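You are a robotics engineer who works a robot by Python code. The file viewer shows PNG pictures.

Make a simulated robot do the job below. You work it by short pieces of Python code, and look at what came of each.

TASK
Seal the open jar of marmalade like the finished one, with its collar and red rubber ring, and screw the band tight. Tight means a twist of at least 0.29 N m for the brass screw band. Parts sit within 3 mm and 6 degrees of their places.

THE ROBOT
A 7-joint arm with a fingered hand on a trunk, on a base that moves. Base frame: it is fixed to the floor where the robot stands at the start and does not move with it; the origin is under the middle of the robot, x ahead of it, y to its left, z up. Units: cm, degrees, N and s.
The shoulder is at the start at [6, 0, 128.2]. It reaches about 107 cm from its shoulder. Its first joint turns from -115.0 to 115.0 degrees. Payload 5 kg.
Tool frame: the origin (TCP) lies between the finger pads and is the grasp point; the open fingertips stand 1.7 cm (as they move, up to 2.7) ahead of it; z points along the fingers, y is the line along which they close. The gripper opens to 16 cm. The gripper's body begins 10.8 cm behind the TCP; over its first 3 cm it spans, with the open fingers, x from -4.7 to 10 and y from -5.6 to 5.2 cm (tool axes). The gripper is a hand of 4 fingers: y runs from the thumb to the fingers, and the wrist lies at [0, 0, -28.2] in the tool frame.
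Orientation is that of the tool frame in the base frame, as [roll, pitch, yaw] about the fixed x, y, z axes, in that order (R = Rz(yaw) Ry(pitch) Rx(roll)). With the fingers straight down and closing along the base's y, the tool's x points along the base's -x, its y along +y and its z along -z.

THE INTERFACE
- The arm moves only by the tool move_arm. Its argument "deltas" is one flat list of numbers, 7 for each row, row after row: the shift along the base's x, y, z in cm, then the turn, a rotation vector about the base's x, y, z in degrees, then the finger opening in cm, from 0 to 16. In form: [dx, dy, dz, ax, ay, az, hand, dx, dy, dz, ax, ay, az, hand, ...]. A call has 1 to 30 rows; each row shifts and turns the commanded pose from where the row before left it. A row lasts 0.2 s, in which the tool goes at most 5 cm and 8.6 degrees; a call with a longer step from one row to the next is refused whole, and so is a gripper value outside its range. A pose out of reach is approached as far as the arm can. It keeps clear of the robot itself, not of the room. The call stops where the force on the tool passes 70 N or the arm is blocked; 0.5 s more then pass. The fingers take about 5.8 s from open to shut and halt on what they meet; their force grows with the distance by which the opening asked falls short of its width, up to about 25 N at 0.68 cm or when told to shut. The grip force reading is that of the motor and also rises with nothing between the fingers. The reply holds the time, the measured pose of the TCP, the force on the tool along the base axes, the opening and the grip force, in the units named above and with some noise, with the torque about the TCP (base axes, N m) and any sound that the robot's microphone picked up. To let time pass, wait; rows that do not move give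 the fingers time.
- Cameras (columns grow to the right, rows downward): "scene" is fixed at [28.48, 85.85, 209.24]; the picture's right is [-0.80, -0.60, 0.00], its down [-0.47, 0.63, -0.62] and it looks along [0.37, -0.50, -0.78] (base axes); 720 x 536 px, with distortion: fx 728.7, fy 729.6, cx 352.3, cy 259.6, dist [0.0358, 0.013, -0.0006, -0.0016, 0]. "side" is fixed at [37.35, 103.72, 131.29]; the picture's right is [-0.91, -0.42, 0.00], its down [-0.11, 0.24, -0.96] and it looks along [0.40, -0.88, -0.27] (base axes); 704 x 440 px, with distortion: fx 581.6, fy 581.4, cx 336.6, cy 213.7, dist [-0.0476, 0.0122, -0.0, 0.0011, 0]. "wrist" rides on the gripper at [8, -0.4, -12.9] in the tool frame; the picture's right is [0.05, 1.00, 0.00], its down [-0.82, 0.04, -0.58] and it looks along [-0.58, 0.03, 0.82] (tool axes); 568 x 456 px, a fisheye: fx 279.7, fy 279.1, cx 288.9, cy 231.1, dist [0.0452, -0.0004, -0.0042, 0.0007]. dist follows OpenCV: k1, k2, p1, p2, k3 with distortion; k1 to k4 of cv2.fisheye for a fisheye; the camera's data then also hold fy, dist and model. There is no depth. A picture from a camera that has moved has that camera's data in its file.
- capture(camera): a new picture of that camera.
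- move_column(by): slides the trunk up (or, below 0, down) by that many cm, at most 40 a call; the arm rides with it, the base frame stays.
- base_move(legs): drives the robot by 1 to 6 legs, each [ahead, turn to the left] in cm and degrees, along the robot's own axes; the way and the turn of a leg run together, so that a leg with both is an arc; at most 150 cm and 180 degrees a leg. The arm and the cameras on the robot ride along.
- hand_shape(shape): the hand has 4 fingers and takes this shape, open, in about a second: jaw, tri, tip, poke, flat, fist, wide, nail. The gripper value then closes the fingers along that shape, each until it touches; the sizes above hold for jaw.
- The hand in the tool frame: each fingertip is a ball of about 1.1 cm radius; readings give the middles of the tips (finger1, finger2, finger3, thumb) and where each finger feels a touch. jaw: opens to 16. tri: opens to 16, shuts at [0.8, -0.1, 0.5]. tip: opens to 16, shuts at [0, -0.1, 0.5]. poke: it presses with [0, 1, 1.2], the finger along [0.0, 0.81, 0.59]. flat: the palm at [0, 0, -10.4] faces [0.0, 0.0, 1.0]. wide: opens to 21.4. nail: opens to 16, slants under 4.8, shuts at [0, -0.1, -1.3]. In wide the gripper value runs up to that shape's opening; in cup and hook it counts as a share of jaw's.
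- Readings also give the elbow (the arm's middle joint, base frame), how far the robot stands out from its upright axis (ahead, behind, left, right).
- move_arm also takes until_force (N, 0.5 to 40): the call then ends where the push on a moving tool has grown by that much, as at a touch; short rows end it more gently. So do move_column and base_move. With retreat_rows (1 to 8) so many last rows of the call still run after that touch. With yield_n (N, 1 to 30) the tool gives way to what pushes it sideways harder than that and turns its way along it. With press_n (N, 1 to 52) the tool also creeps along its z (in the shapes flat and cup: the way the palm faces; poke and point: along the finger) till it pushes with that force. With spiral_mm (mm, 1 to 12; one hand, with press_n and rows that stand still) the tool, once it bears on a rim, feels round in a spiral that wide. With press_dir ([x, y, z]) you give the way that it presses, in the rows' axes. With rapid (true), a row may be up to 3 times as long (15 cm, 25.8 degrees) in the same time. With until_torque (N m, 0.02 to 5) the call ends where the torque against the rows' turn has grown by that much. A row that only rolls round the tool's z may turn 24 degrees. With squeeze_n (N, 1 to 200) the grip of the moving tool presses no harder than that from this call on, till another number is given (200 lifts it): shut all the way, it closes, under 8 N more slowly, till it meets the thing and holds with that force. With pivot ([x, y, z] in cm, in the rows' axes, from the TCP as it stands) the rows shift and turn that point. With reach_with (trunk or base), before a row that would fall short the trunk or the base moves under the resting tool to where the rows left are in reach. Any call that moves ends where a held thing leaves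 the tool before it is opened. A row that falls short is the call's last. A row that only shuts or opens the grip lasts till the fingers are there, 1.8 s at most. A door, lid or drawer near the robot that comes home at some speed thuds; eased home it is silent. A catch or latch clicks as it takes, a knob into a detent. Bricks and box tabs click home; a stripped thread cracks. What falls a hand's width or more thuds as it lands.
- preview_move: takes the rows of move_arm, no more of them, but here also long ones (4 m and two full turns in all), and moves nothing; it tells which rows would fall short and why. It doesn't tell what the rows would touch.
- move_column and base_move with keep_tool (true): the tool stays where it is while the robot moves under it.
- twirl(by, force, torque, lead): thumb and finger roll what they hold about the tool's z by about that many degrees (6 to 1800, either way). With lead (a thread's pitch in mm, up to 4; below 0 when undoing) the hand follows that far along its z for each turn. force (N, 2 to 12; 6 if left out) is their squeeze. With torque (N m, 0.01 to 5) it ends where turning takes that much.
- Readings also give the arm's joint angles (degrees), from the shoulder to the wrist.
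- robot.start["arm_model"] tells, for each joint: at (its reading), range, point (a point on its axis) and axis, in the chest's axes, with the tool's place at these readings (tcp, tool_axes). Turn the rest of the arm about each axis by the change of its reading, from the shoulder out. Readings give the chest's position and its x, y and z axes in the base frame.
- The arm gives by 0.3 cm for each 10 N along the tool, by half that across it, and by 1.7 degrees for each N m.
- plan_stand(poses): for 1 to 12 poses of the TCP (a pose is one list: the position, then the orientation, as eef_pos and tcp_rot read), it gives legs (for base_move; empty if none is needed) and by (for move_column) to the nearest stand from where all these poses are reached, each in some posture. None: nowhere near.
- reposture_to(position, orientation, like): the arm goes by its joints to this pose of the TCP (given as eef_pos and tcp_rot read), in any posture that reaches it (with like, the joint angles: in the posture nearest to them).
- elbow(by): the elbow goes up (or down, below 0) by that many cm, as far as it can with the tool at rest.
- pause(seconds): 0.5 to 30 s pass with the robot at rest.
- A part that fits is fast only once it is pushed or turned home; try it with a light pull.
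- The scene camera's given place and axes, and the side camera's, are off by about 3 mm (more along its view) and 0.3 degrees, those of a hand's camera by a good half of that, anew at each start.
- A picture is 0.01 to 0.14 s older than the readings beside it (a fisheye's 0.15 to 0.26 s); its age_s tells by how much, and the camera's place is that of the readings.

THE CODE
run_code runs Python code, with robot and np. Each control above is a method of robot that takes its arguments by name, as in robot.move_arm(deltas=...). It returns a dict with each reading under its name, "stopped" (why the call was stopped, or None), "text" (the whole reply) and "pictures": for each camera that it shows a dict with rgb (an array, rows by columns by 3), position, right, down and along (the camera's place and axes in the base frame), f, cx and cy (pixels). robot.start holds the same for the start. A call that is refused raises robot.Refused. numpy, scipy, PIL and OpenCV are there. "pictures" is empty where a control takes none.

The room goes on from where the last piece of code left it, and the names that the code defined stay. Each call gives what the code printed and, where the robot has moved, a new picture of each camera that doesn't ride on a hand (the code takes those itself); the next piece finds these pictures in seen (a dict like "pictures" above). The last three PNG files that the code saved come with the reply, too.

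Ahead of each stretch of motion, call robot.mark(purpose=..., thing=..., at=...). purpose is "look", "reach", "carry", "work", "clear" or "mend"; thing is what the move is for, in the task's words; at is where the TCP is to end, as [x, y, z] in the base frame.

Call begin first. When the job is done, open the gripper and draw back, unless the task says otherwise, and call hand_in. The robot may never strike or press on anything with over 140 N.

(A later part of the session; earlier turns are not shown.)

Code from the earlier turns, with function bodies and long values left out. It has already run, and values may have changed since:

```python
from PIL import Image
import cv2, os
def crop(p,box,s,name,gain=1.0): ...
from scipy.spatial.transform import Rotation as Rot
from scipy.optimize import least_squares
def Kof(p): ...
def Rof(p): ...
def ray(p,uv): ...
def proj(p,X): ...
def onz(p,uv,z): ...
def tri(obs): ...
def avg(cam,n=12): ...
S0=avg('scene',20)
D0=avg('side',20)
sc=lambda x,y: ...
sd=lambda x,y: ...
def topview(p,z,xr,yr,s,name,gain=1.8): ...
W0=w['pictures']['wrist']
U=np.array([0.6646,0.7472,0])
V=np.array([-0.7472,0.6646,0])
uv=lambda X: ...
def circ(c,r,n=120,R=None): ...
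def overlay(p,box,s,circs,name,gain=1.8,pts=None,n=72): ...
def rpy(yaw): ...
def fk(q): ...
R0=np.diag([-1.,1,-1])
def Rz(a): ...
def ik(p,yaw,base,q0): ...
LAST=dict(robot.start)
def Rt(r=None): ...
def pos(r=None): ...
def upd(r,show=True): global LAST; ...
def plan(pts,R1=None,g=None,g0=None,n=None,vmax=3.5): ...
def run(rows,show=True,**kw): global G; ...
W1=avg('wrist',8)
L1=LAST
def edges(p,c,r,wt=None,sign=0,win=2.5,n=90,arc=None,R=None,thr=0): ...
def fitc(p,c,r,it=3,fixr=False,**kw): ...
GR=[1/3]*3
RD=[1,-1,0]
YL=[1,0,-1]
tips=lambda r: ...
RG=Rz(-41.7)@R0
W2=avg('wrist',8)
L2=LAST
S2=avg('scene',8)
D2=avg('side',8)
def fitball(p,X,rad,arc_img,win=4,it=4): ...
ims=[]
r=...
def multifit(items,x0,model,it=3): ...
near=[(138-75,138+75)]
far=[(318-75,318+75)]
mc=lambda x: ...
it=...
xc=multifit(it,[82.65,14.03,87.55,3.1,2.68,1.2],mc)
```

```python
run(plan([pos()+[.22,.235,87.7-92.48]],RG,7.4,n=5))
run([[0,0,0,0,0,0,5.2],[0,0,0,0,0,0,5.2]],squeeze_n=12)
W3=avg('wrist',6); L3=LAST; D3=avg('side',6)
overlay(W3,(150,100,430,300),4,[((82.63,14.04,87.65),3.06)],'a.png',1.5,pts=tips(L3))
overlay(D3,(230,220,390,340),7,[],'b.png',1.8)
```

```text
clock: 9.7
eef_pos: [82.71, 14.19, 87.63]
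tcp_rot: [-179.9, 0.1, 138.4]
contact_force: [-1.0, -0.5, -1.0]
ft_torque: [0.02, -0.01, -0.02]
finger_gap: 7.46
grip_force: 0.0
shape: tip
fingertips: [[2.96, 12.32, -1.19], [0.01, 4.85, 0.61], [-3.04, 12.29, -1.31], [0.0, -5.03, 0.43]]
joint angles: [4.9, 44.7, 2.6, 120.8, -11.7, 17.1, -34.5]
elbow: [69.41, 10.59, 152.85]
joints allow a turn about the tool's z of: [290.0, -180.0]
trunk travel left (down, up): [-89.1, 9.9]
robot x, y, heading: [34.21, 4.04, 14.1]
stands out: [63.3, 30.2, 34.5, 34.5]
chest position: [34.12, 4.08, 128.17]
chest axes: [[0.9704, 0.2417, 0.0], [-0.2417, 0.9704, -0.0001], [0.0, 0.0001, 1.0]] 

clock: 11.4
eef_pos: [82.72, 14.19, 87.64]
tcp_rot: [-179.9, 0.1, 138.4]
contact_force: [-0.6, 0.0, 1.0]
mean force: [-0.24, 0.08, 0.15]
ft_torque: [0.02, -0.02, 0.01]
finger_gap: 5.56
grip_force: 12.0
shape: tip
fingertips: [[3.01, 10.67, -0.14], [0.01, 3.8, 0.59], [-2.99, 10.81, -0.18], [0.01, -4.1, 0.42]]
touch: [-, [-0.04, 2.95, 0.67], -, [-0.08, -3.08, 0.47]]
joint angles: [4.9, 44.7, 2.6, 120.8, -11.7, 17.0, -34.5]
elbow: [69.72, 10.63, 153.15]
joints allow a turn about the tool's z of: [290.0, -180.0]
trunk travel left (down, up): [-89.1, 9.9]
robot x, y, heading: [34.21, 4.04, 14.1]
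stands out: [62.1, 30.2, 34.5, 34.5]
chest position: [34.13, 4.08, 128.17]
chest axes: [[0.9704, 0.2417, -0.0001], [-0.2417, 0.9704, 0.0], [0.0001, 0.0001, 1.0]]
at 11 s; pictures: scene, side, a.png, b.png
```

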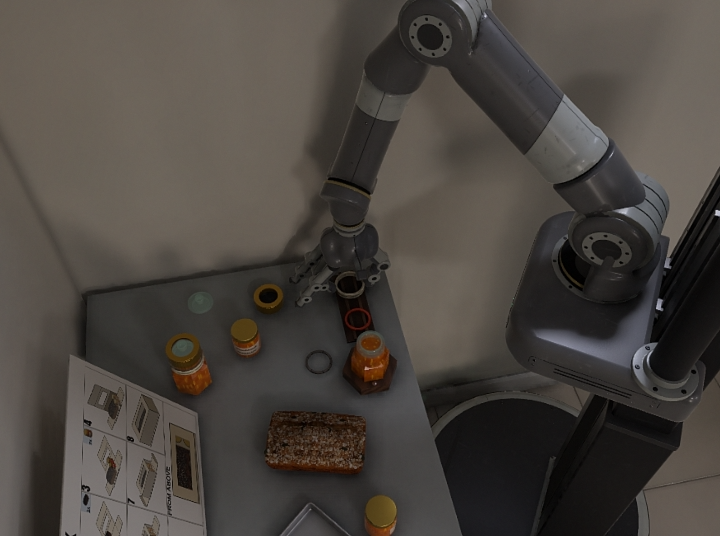

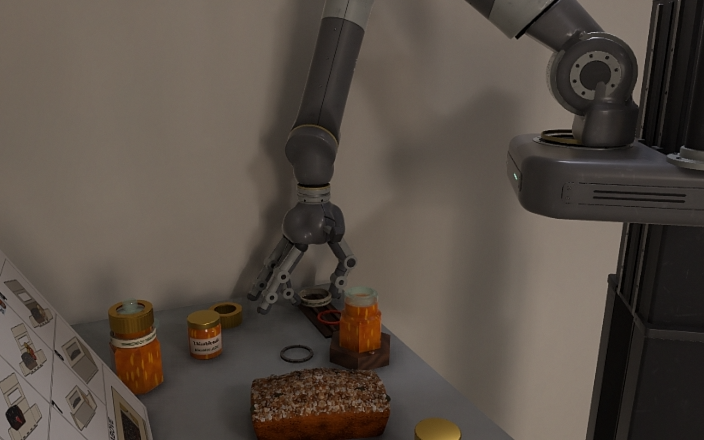

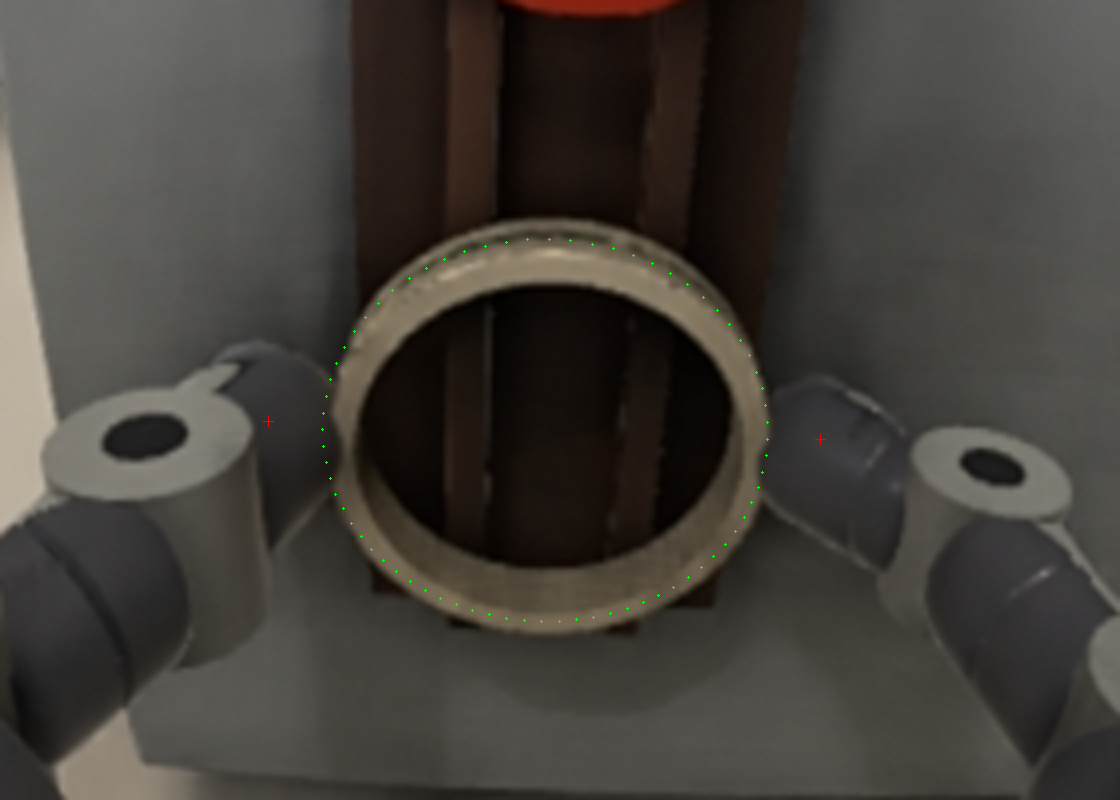

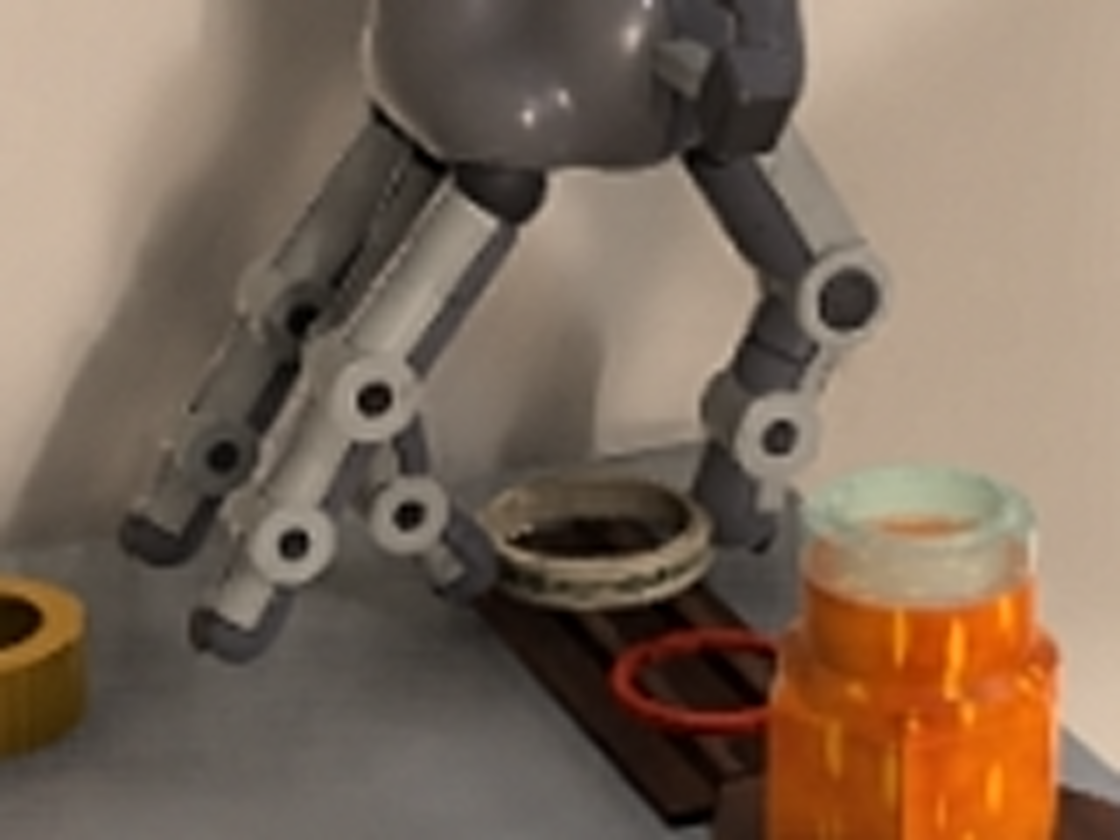

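```python
robot.mark(purpose='carry',thing='collar',at=[68.0,27.3,93.6])
p=pos()
run(plan([[p[0],p[1],101],[67.95,27.35,101],[67.95,27.35,99]],RG,vmax=3))
W4=avg('wrist',8); L4=LAST; D4=avg('side',12); S4=avg('scene',12)
overlay(W4,(200,90,380,280),6,[((67.95,27.2,95.85),2.5),((67.95,27.2,95.85),1.9)],'a.png',1.5)
overlay(D4,(320,240,400,340),10,[],'b.png',1.8)
overlay(S4,(335,300,415,390),10,[],'c.png',1.8)
```

```text
clock: 12.6
eef_pos: [82.77, 14.25, 91.83]
tcp_rot: [179.9, 0.1, 138.3]
contact_force: [0.4, 0.0, -0.4]
ft_torque: [-0.04, -0.01, 0.0]
finger_gap: 5.22
grip_force: 0.2
shape: tip
fingertips: [[2.97, 12.41, -1.39], [-0.02, 3.66, 0.58], [-3.04, 12.18, -1.31], [-0.05, -3.73, 0.39]]
joint angles: [5.7, 38.8, 3.5, 122.5, -12.5, 21.8, -36.2]
elbow: [67.19, 9.79, 156.03]
joints allow a turn about the tool's z of: [290.0, -180.0]
trunk travel left (down, up): [-89.1, 9.9]
robot x, y, heading: [34.21, 4.04, 14.1]
stands out: [63.3, 30.2, 34.5, 34.5]
chest position: [34.12, 4.09, 128.17]
chest axes: [[0.9704, 0.2417, -0.0001], [-0.2417, 0.9704, -0.0002], [0.0, 0.0002, 1.0]]
stopped in row 4: the held thing left the tool; the commanded pose is now the measured one
at 13 s; pictures: scene, side, a.png, b.png, c.png
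```

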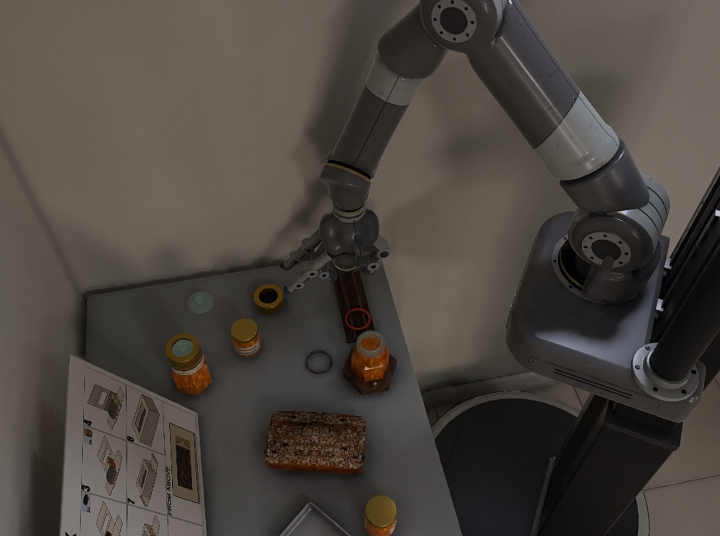

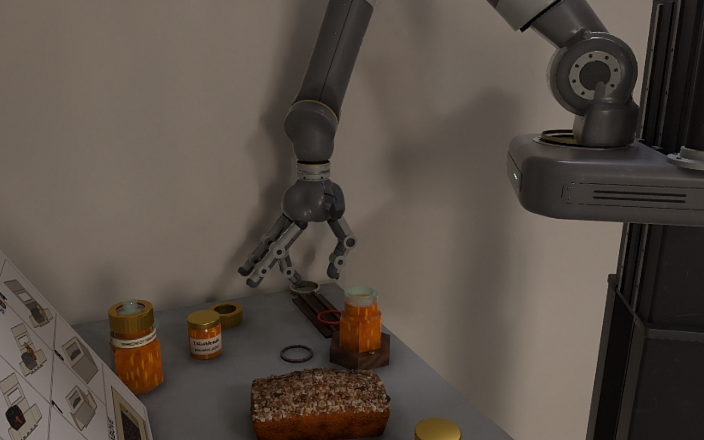

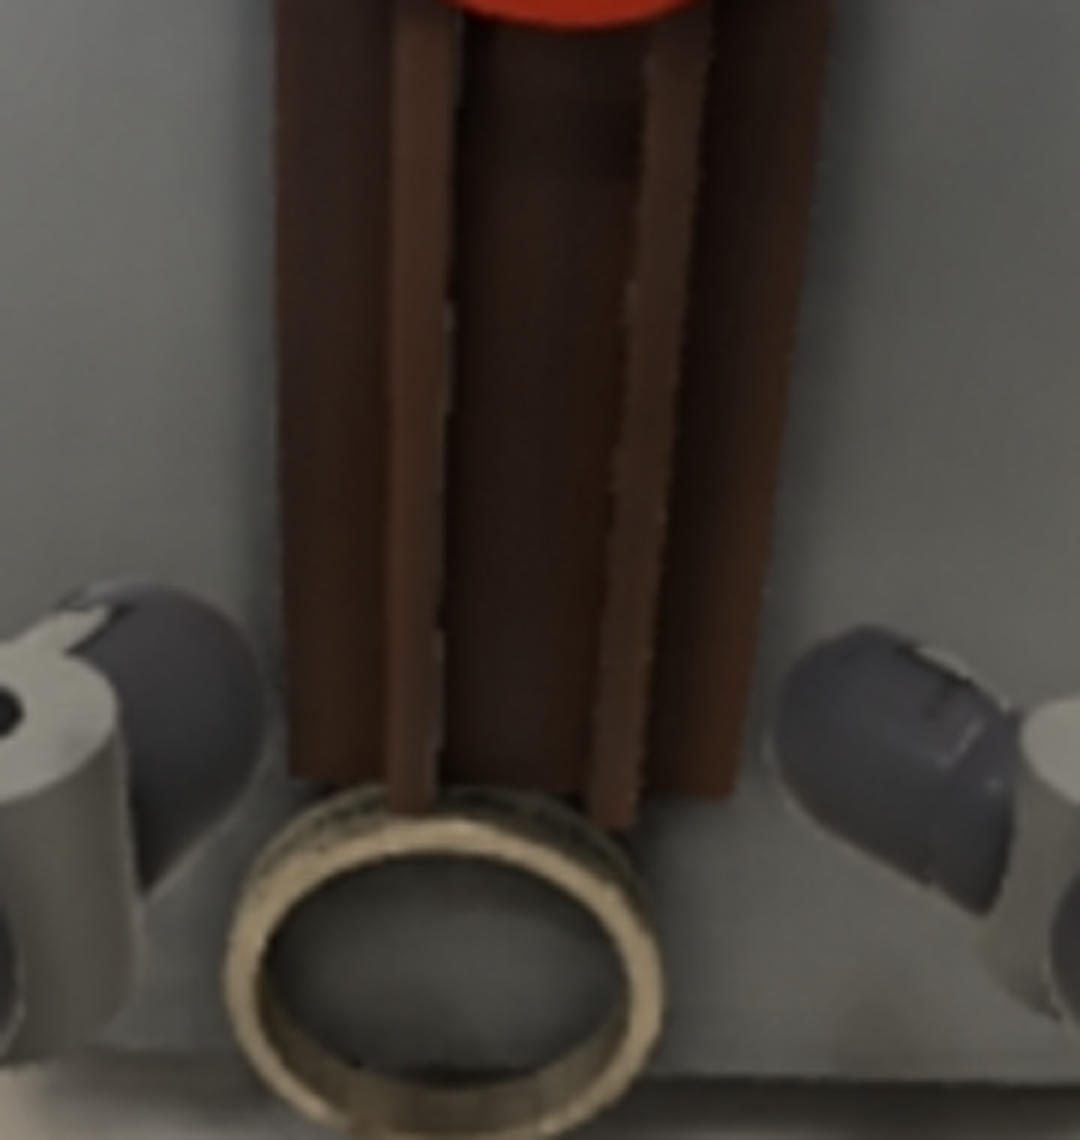

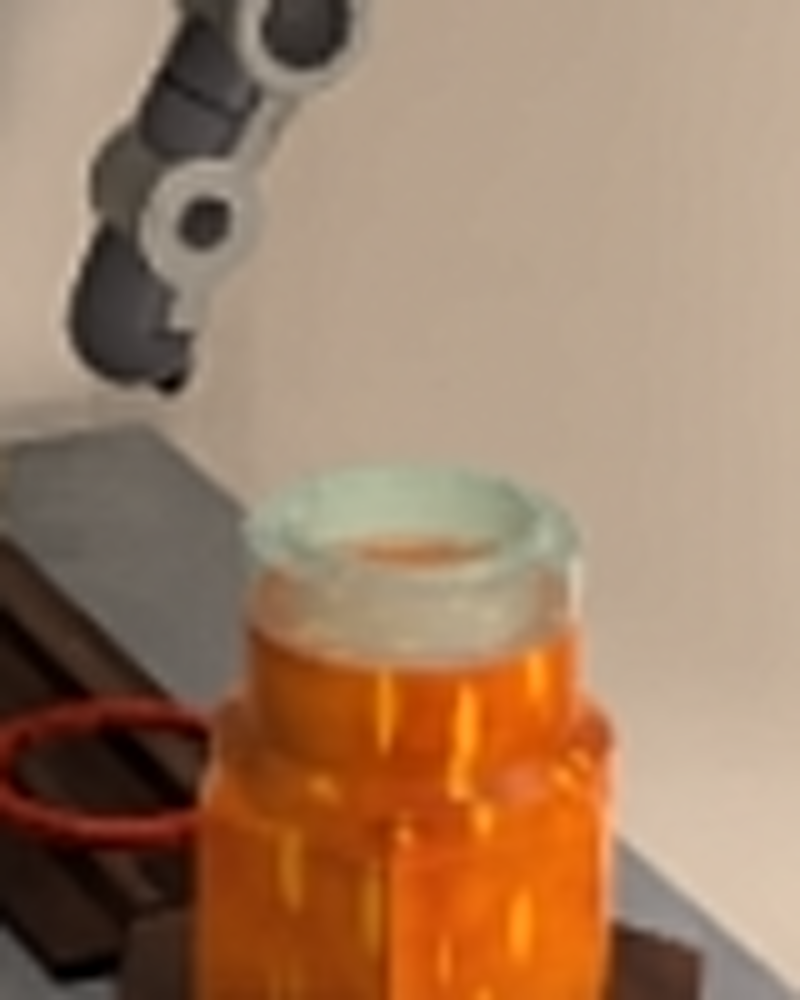

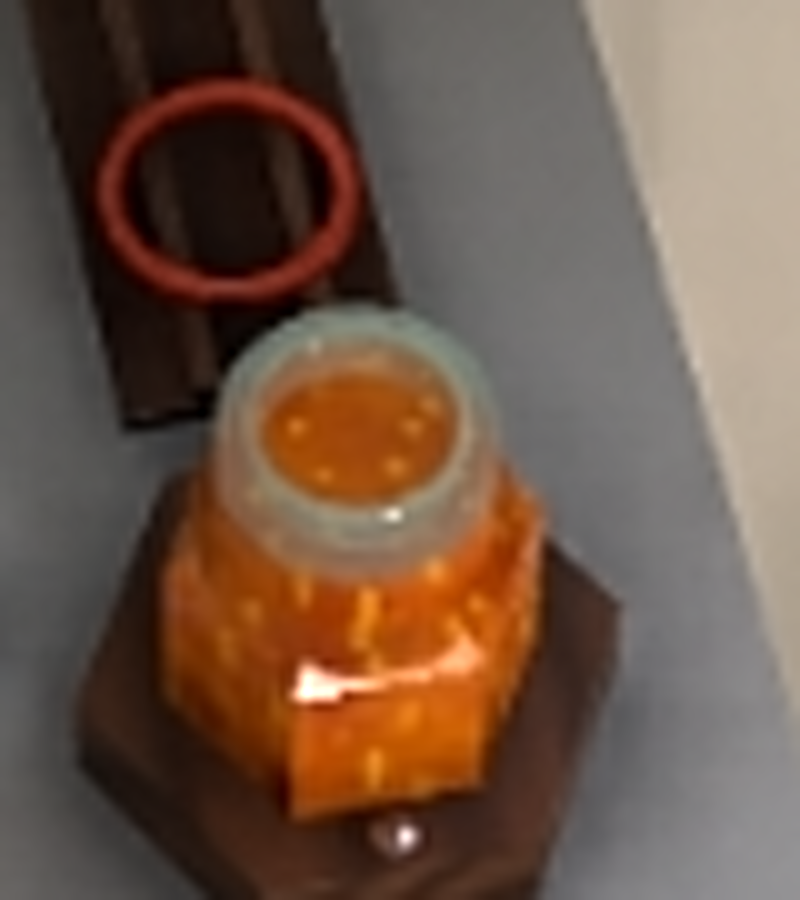

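```python
overlay(W4,(170,150,400,340),5,[],'a.png',1.6)
overlay(D4,(260,240,360,320),11,[],'b.png',1.9)
overlay(S4,(300,225,400,300),11,[],'c.png',1.9)
c=onz(W4,[(274,255)],86.05)[0]; print(c,uv(c))
it=[(W4,0,dict(wt=GR,sign=-1,arc=[(230,280),(356,40)])),(W4,1,dict(wt=GR,sign=1,arc=near))]
print(multifit(it,[c[0],c[1],86.05],lambda x:[((x[0],x[1],x[2]),3.06,None),((x[0],x[1],x[2]),2.61,None)]))
print('edge',uv(onz(W4,[(225,265),(340,270)],85.05)),'rack end',uv(onz(W4,[(249,219),(321,222)],85.35)),uv(onz(W4,[(268,225),(302,227)],86.5)))
```

```text
[87.931  8.406 86.05 ] [[ 64.72  -60.116]]
(array([87.577,  8.684, 86.761]), 0.142, [25, 38])
edge [[ 60.016 -62.521]
 [ 71.086 -62.555]] rack end [[ 62.557 -56.954]
 [ 68.503 -56.932]] [[ 64.196 -56.687]
 [ 66.864 -56.734]]
at 13 s; pictures: a.png, b.png, c.png
```

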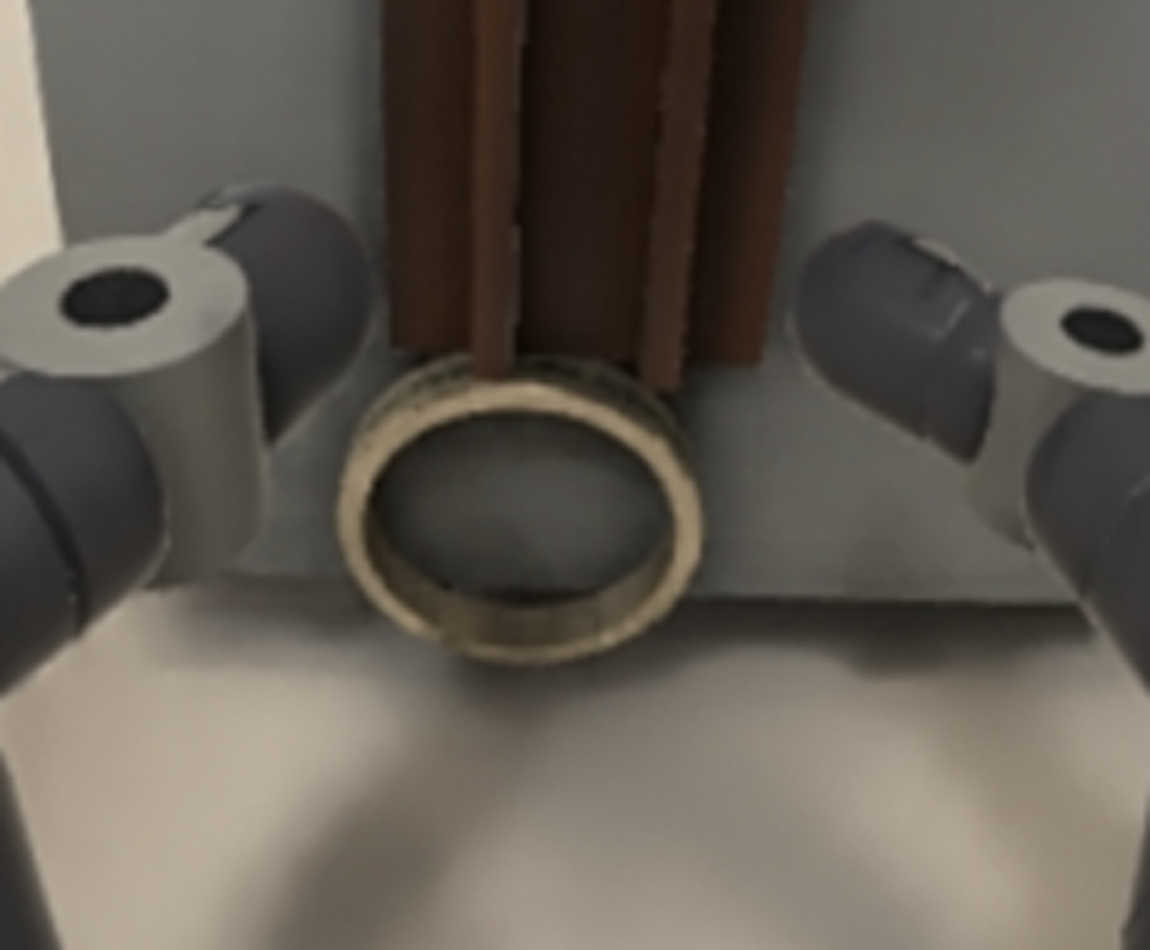

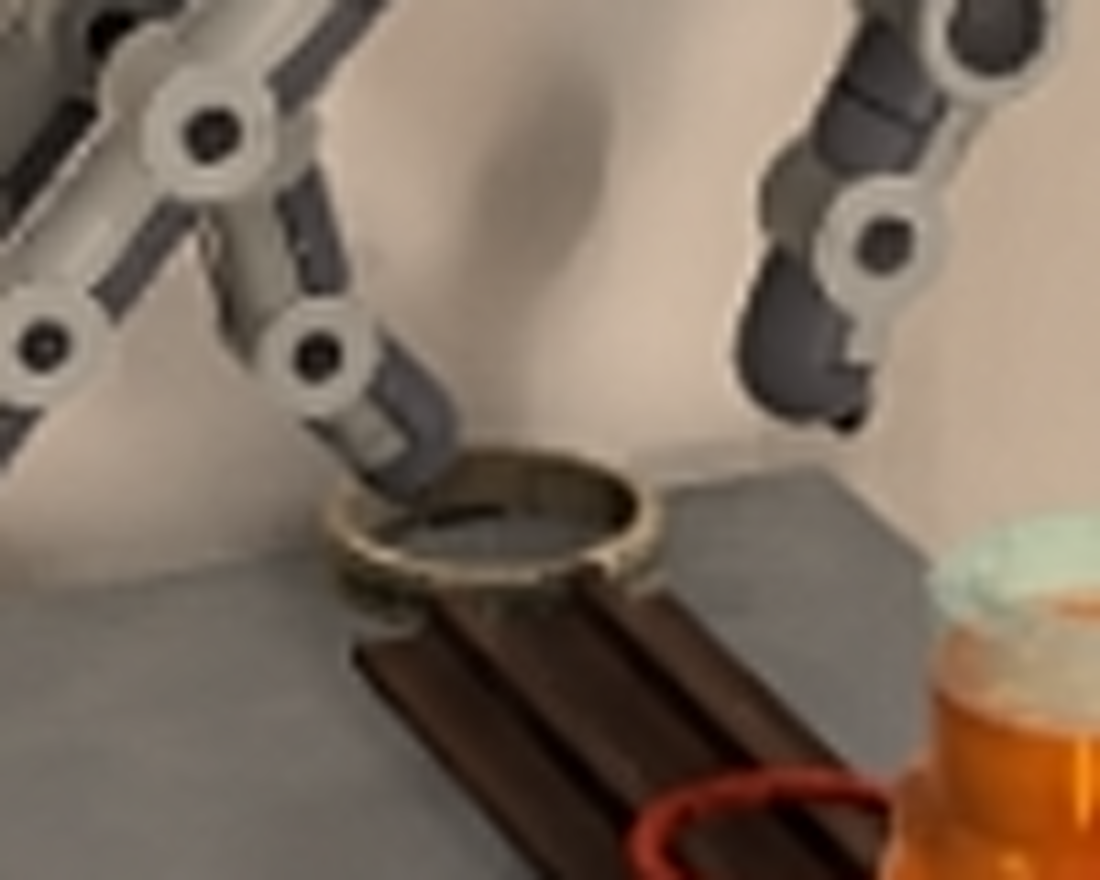

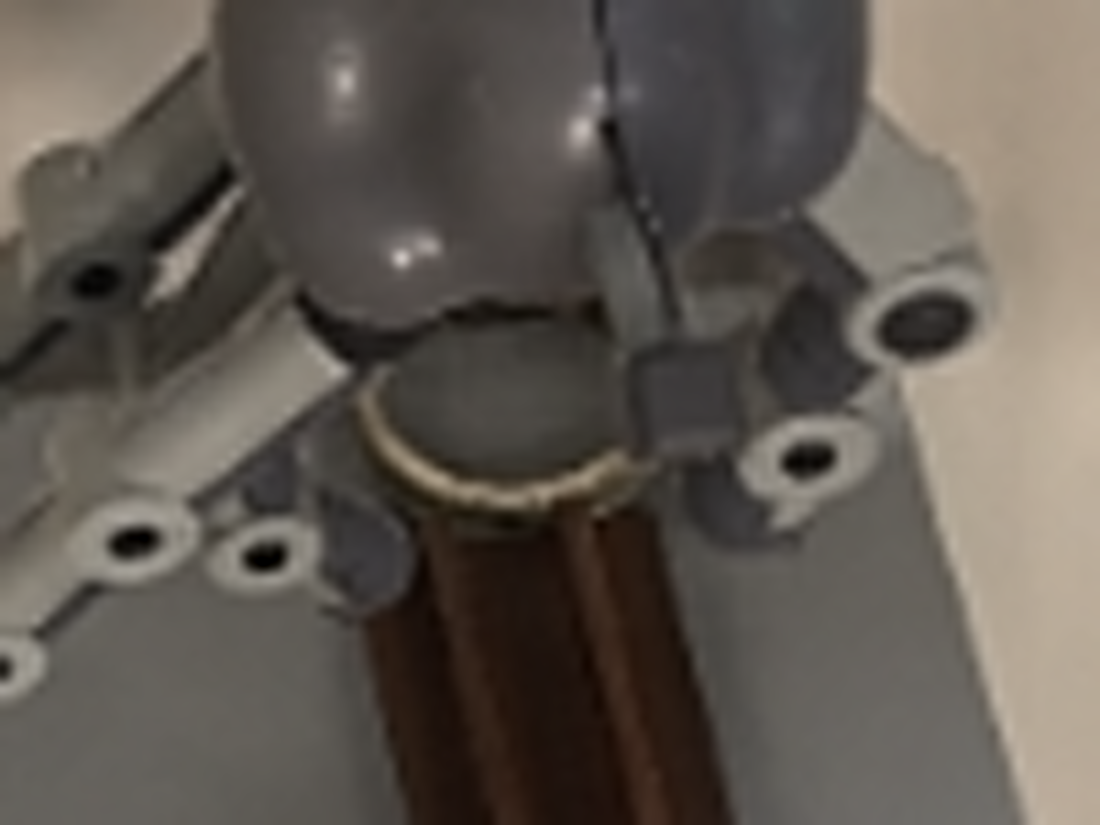

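```python
def tiltR(a,b): return Rot.from_rotvec(np.radians(a*U+b*V)).as_matrix()
def cyl(x,ro,ri,h):
    R=tiltR(x[3],x[4]); c=np.array(x[:3]); b=c-R[:,2]*h
    return [(c,ro,R),(c,ri,R),(b,ro,R),(b,ri,R)]
def citems(p,o=0,win=2.5): return [(p,o,dict(wt=YL,sign=-1,arc=far,win=win)),(p,o+1,dict(wt=YL,sign=1,arc=near,win=win)),(p,o+2,dict(wt=GR,sign=-1,arc=near,win=win)),(p,o+3,dict(wt=GR,sign=1,arc=[(275,1)],win=win))]
x=multifit(citems(W2)+citems(W1)[:2],[82.63,14.04,87.65,3.06,2.61,1.1],lambda x:cyl([*x[:3],0,0],*x[3:]));print('before',x); dims=x[0][3:]
x=multifit(citems(W2),[82.63,14.04,87.65,0,0],lambda x:cyl(x,*dims));print('W2',x,uv(x[0][:3]))
x=multifit(citems(W3),[82.75,14.0,87.65,0,0],lambda x:cyl(x,*dims));print('W3',x,uv(x[0][:3])); x3=x[0]
x=multifit(citems(W4)[:2]+[(W4,3,dict(wt=YL,sign=1,arc=[(260,20)]))],[87.7,8.6,86.5,0,0],lambda x:cyl(x,*dims));print('W4',x,uv(x[0][:3])); x4=x[0]
overlay(W4,(220,200,340,300),9,cyl(x4,*dims),'a.png',1.8)
for p in (W1,W2,W4): print(fitc(p,(76.4,19.55,86.7),2.63,wt=RD,sign=-1,win=3,thr=5),fitc(p,(76.4,19.55,86.7),2.1,wt=RD,sign=1,win=3,thr=5))
print(fitc(W3,(76.4,19.55,86.7),2.63,wt=RD,sign=-1,win=4,thr=5,arc=[(200,80)]),fitc(W3,(76.4,19.55,86.7),2.1,wt=RD,sign=1,win=4,thr=5,arc=[(200,80)]))
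a=overlay(S0,(410,325,720,420),4,[],None,1.8); b=overlay(W1,(0,90,310,150),4,[],None,1.6)
Image.fromarray(np.vstack([a,b])).save('b.png')
crop(W4,(0,0,568,456),2,'c.png',1.6)
```

```text
before (array([82.666, 14.014, 87.56 ,  3.091,  2.631,  0.986]), 0.546, [38, 38, 38, 22, 38, 38])
W2 (array([82.687, 14.014, 87.514, -0.403, -0.163]), 0.423, [38, 38, 37, 22]) [[ 65.425 -52.47 ]]
W3 (array([82.732, 14.036, 87.788,  0.062,  0.918]), 0.302, [38, 38, 38, 22]) [[ 65.472 -52.489]]
W4 (array([87.661,  8.598, 86.645,  0.181,  0.223]), 0.161, [38, 38, 31]) [[ 64.684 -59.786]]
(array([76.306, 19.534, 86.7  ]), 2.621, 0.013, 90) (array([76.297, 19.527, 86.7  ]), 2.099, 0.009, 90)
(array([76.434, 19.585, 86.7  ]), 2.603, 0.008, 90) (array([76.432, 19.581, 86.7  ]), 2.12, 0.008, 90)
(array([76.436, 19.663, 86.7  ]), 2.665, 0.009, 90) (array([76.439, 19.659, 86.7  ]), 2.177, 0.007, 90)
(array([76.521, 19.679, 86.7  ]), 2.636, 0.007, 61) (array([76.525, 19.667, 86.7  ]), 2.153, 0.006, 61)
at 13 s; pictures: a.png, b.png, c.png
```

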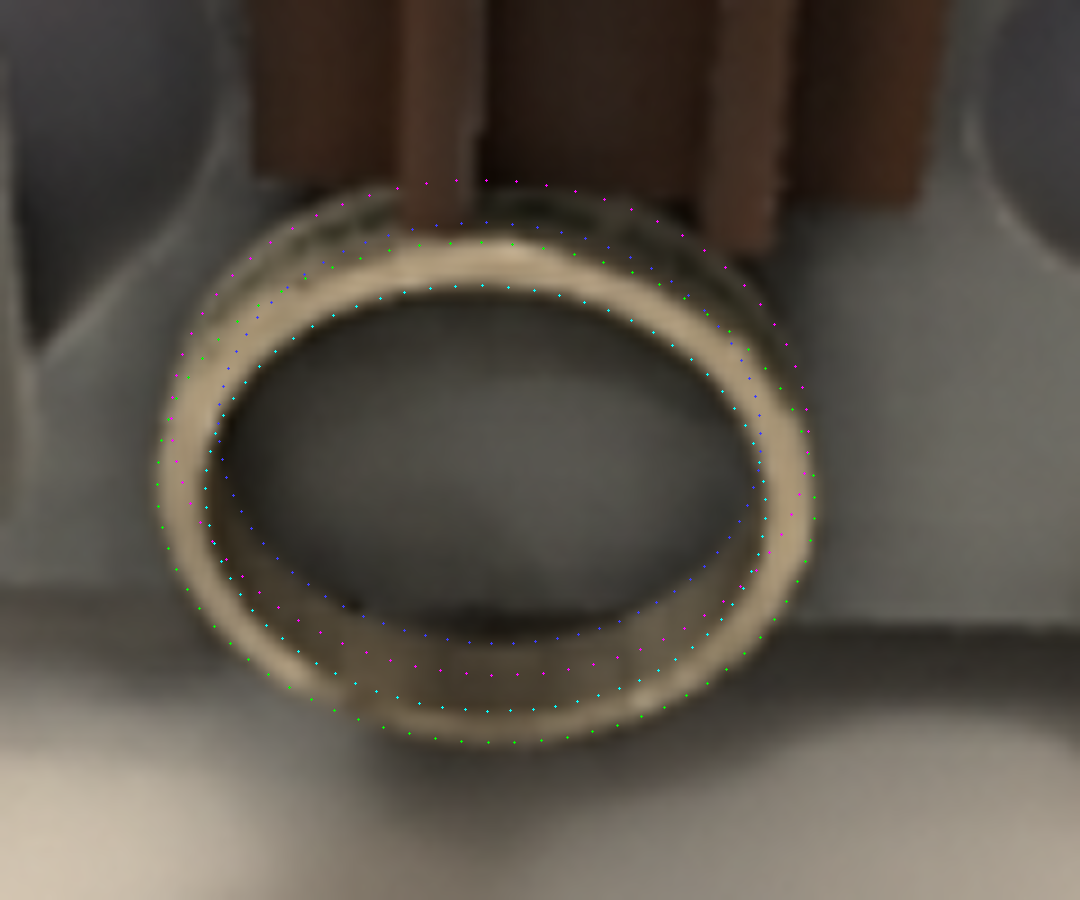

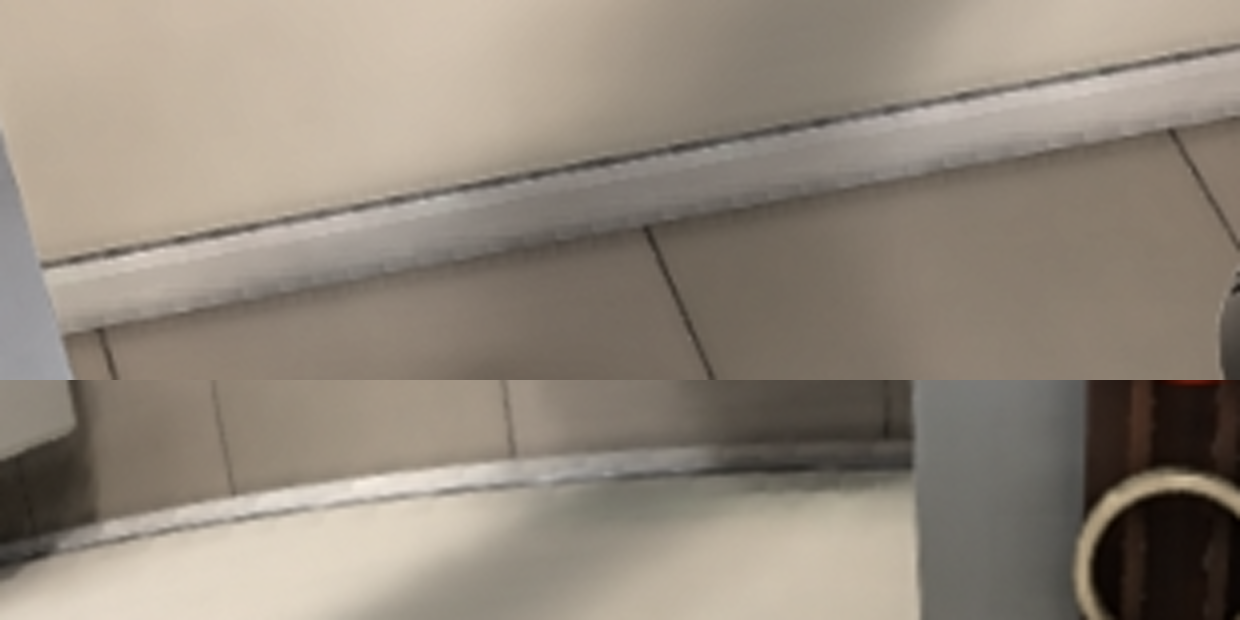

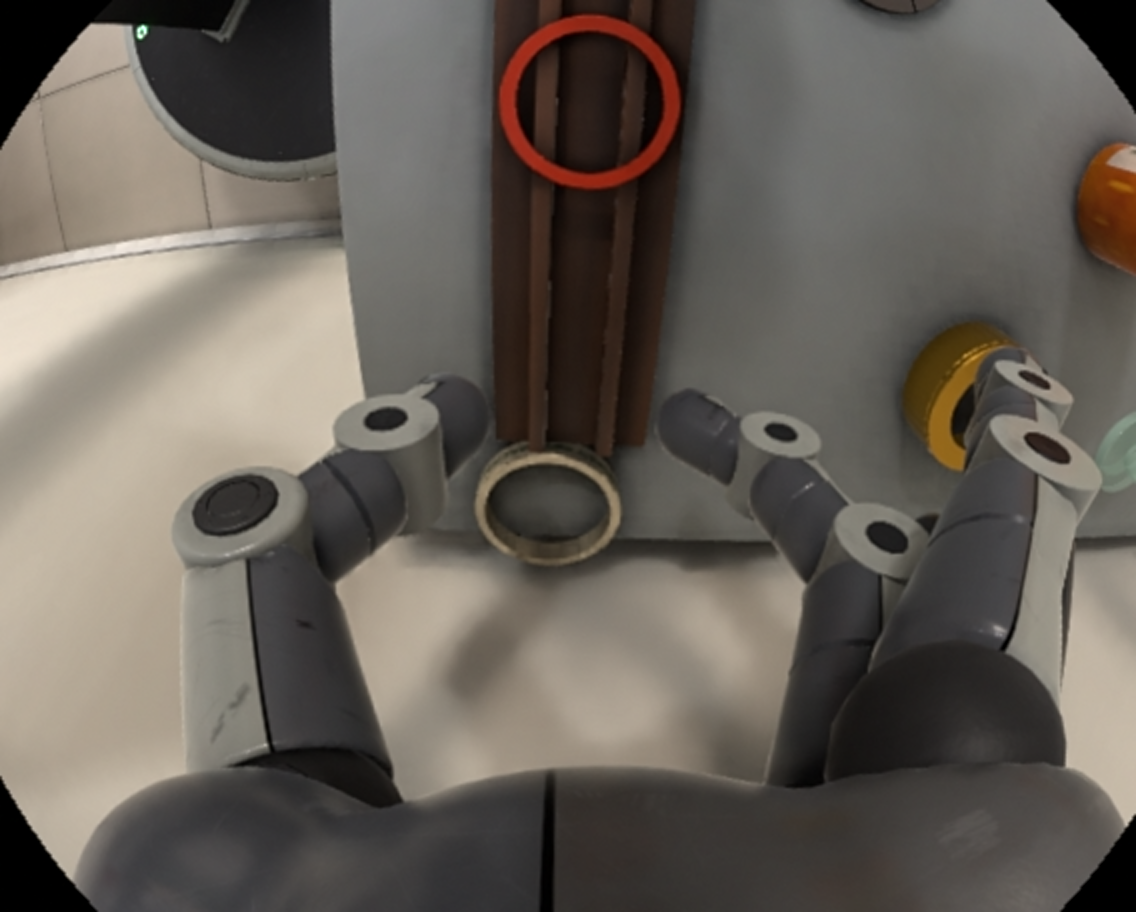

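```python
def line_u(obs,x0):
    def f(x):
        r=[]
        for p,q in obs:
            X=onz(p,q,x[1]); r+=list((X@V-x[0]-x[2]*(X@U-60))/np.linalg.norm(X-p['position'],axis=1)*p['f'])
        return r
    s=least_squares(f,x0); return s.x,np.abs(s.fun).max()
s_=lambda L:[(410+(x+.5)/4-.5,325+(y+.5)/4-.5) for x,y in L]; w_=lambda L:[((x+.5)/4-.5,90+(y-380+.5)/4-.5) for x,y in L]
print('floor line',line_u([(S0,s_([(65,335),(648,226),(1170,130)])),(W1,w_([(235,495),(515,456),(885,440)]))],[-64,0,0]))
print('skirting top at wall',line_u([(S0,s_([(42,265),(600,161),(1238,44)])),(W1,w_([(235,518),(515,484),(885,469)]))],[-66,7,0]))
crop(S0,(0,100,140,380),4,'a.png',2.2)
crop(W1,(480,170,568,300),8,'b.png',2.0)
crop(D4,(240,0,420,320),4,'c.png',1.8)
for nm,p,q in (('S',S0,[(378.5,249),(86.5,295)]),('D',D0,[(333.5,282)]),('W1',W1,[(232.5,195),(545,218)]),('W2',W2,[(201,254.5)])): print(nm,uv(onz(p,q,85.1)))
```

```text
floor line (array([-63.093,   1.411,   0.   ]), np.float64(0.4819758639382717))
skirting top at wall (array([-64.155,  11.708,   0.002]), np.float64(0.6022935564883298))
S [[ 57.258 -62.508]
 [119.565 -62.511]]
D [[ 57.781 -62.21 ]]
W1 [[ 56.987 -61.967]
 [116.593 -62.101]]
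W2 [[ 57.14  -62.003]]
at 13 s; pictures: a.png, b.png, c.png
```

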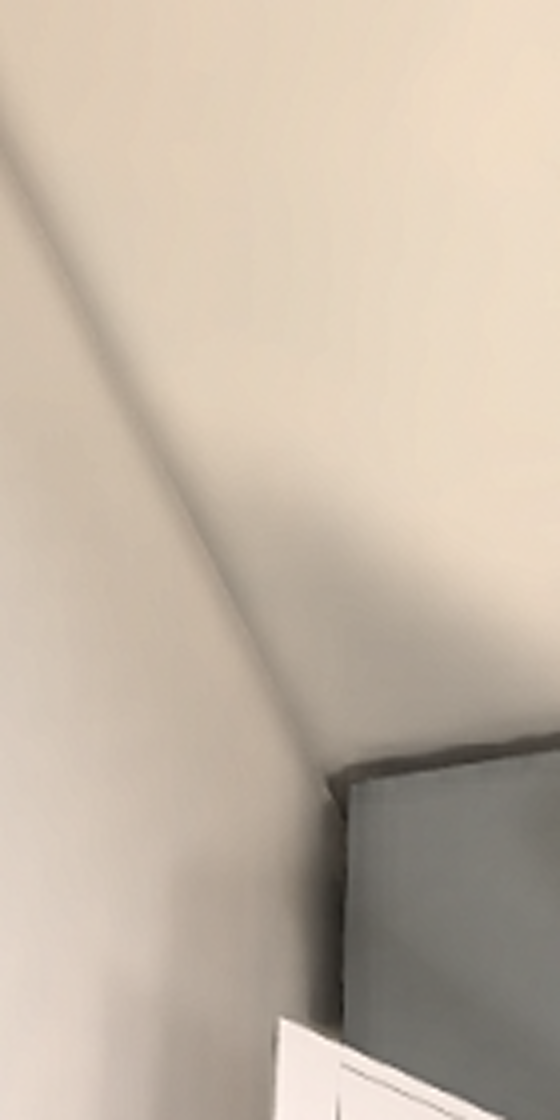

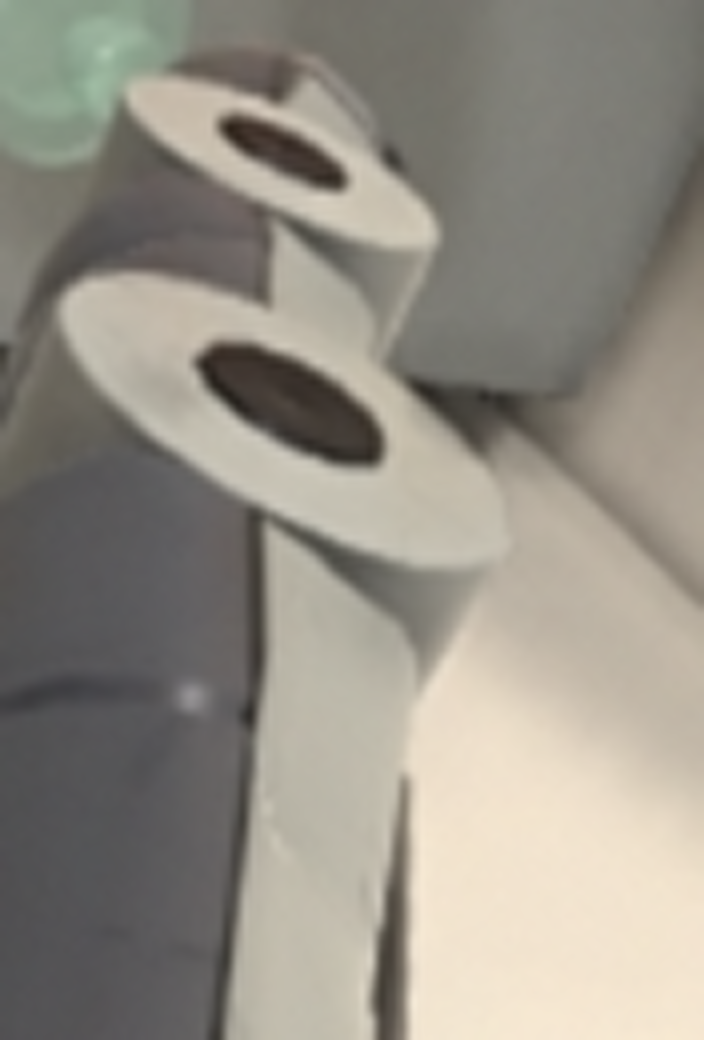

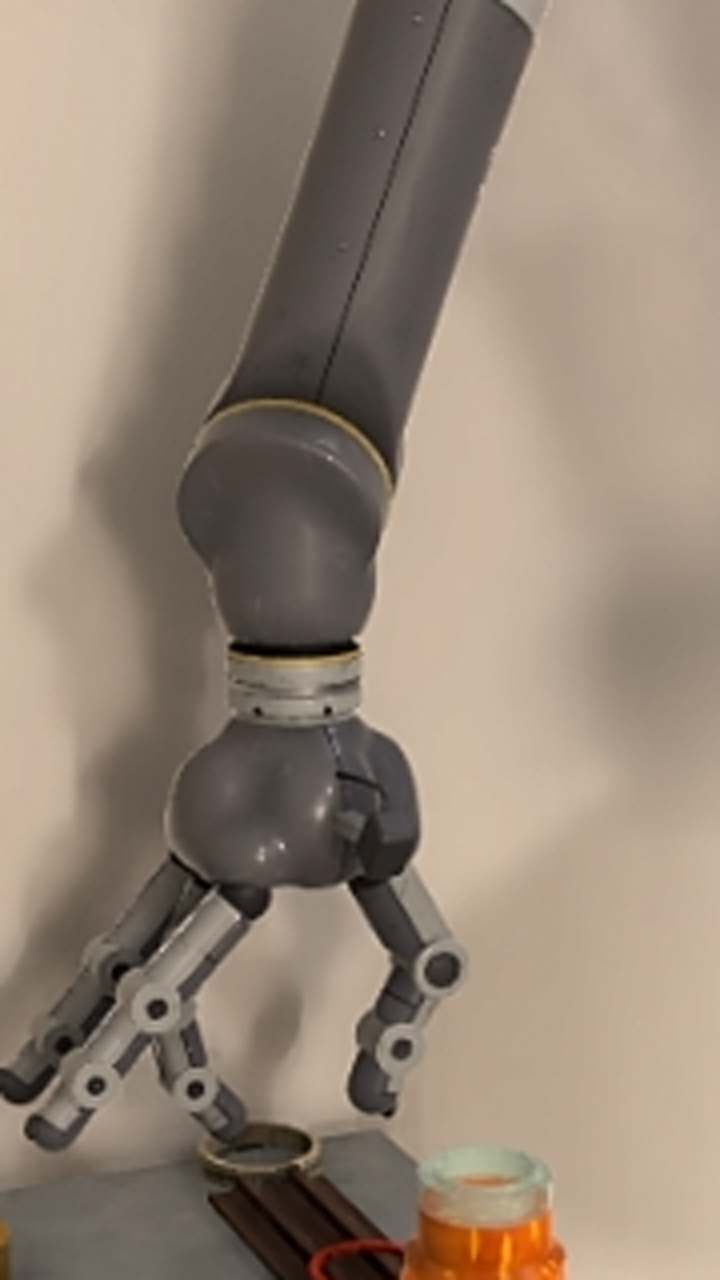

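```python
Z=np.array([0,0,1.]); B=lambda u,v,z:u*U+v*V+z*Z
def ori(phi,a,b):
    Rv=Rz(-41.65+phi)@R0; x,y=Rv[:,0],Rv[:,1]; l=-a*y+b*x
    return Rot.from_rotvec(np.radians(np.cross(Z,l))).as_matrix()@Rv
def seg(a,b,r,n=4): return [(*(np.array(a)+(np.array(b)-np.array(a))*t),r) for t in np.linspace(0,1,n)]
def handm(g):
    h=g/2; th=seg((0,-h-1.28,.42),(0,-h-1.75,-1.85),1.3)+seg((0,-h-1.75,-1.85),(0,-h*.6-4.7,-5.7),1.6)+seg((0,-h*.6-4.7,-5.7),(0,-3.8,-9.5),1.5)
    f=[]
    for x in (3,0,-3): f+=seg((x,h+1.08,.6),(x,h+2.8,-1.3),1.3)+seg((x,h+2.8,-1.3),(x,h*.6+4.8,-4.5),1.4)+seg((x,h*.6+4.8,-4.5),(x,3.3,-10),1.4)
    body=[(0,0,-14,5.6),(-6.3,-1.5,-13,.6),(-6.3,1.5,-13,.6),(-6.3,-1.5,-15.2,.6),(8.3,-.5,-13,2.2),(0,0,-28.2,7)]
    return np.array(th),np.array(f),np.array(body)
OB={'band':(82.1,-52.7,3.1,87.9),'small':(87.9,-43,2.8,91.5),'jar':(65.5,-32.7,3.6,96),'red':(65.5,-44.1,2.7,86.9),'grey':(74.7,-36.8,2.7,85.6),'fin':(98.7,-37.6,3.6,98.5),'lid':(96.4,-55.1,2.7,87.6)}
def clear(p,R,g,skip=()):
    th,f,bd=handm(g); A=np.vstack([th,f,bd]); X=p+A[:,:3]@R.T; q=uv(X); r=A[:,3]; o={'wall':(q[:,1]-r+64).min(),'fingz':(X[len(th):,2]-r[len(th):]).min()-85.05}
    for k,(u,v,rr,top) in OB.items():
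        if k not in skip: o[k]=(np.hypot(np.maximum(np.hypot(q[:,0]-u,q[:,1]-v)-rr,0),np.maximum(X[:,2]-top,0))-r).min()
    return {k:round(float(v),1) for k,v in o.items() if v<4}
TH=np.array([0,-5.1,.42])
way=[(64.9,-59.4,86.7,8,24,25),(68.5,-59.8,86.7,8,24,25),(71.6,-59.3,86.7,14,28,25),(73.3,-57,86.7,30,27,21),(73.8,-54,86.7,50,21,13),(73.8,-51.5,86.7,70,13,6),(73.8,-49.5,86.7,90,5,0)]
way=np.array(way); base=(33.85,4.0,14.0); q=LAST['joint angles']
for t in np.arange(0,6.01,.5):
    w_=[np.interp(t,range(7),way[:,k]) for k in range(6)]; R=ori(*w_[3:]); p=B(*w_[:3])-R@TH
    print(t,np.round(w_,1),clear(p,R,7.6))
R=ori(*way[0,3:]); p=B(64.9,-59.2,89)-R@TH; print(p)
rows=plan([p],R,7.6,g0=16); print(len(rows)); print(robot.preview_move(deltas=[float(x) for x in rows.ravel()])['text'])
pp,RR=pos(),Rt()
for r in rows:
    pp=pp+r[:3]; RR=Rot.from_rotvec(np.radians(r[3:6])).as_matrix()@RR; print(clear(pp,RR,r[6]),end=' ')
```

```text
0.0 [ 64.9 -59.4  86.7   8.   24.   25. ] {'wall': 2.7, 'fingz': 2.9}
0.5 [ 66.7 -59.6  86.7   8.   24.   25. ] {'wall': 2.5, 'fingz': 2.9, 'band': 2.7}
1.0 [ 68.5 -59.8  86.7   8.   24.   25. ] {'wall': 2.3, 'fingz': 2.9, 'band': 1.2}
1.5 [ 70.  -59.6  86.7  11.   26.   25. ] {'wall': 3.0, 'fingz': 3.2, 'band': 0.5}
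2.0 [ 71.6 -59.3  86.7  14.   28.   25. ] {'wall': 3.3, 'fingz': 3.5, 'band': 0.7}
2.5 [ 72.4 -58.2  86.7  22.   27.5  23. ] {'wall': 3.6, 'fingz': 3.6, 'band': 0.7}
3.0 [ 73.3 -57.   86.7  30.   27.   21. ] {'wall': 3.9, 'fingz': 3.6, 'band': 1.1}
3.5 [ 73.6 -55.5  86.7  40.   24.   17. ] {'wall': 3.6, 'fingz': 3.3, 'band': 1.5}
4.0 [ 73.8 -54.   86.7  50.   21.   13. ] {'wall': 3.0, 'fingz': 3.1, 'band': 1.7, 'small': 3.5}
4.5 [ 73.8 -52.8  86.7  60.   17.    9.5] {'wall': 3.7, 'fingz': 2.6, 'band': 3.0, 'small': 2.8, 'grey': 3.5}
5.0 [ 73.8 -51.5  86.7  70.   13.    6. ] {'fingz': 2.1, 'band': 4.0, 'small': 3.7, 'grey': 2.1}
5.5 [ 73.8 -50.5  86.7  80.    9.    3. ] {'fingz': 1.6, 'grey': 1.4}
6.0 [ 73.8 -49.5  86.7  90.    5.    0. ] {'fingz': 1.0, 'jar': 2.4, 'red': 3.0, 'grey': 0.5}
[89.341 13.241 91.354]
16
every row is in reach
fingertips at the last pose, as now bent (base frame): [[91.8, 24.9, 96.1], [91.2, 16.3, 92.2], [96.0, 21.3, 98.4], [87.9, 10.2, 89.5]]
{} {} {} {} {} {} {} {} {} {} {'wall': 4.0} {'wall': 3.6} {'wall': 3.4} {'wall': 3.1} {'wall': 2.9} {'wall': 2.9}
at 13 s; pictures: scene, side
```

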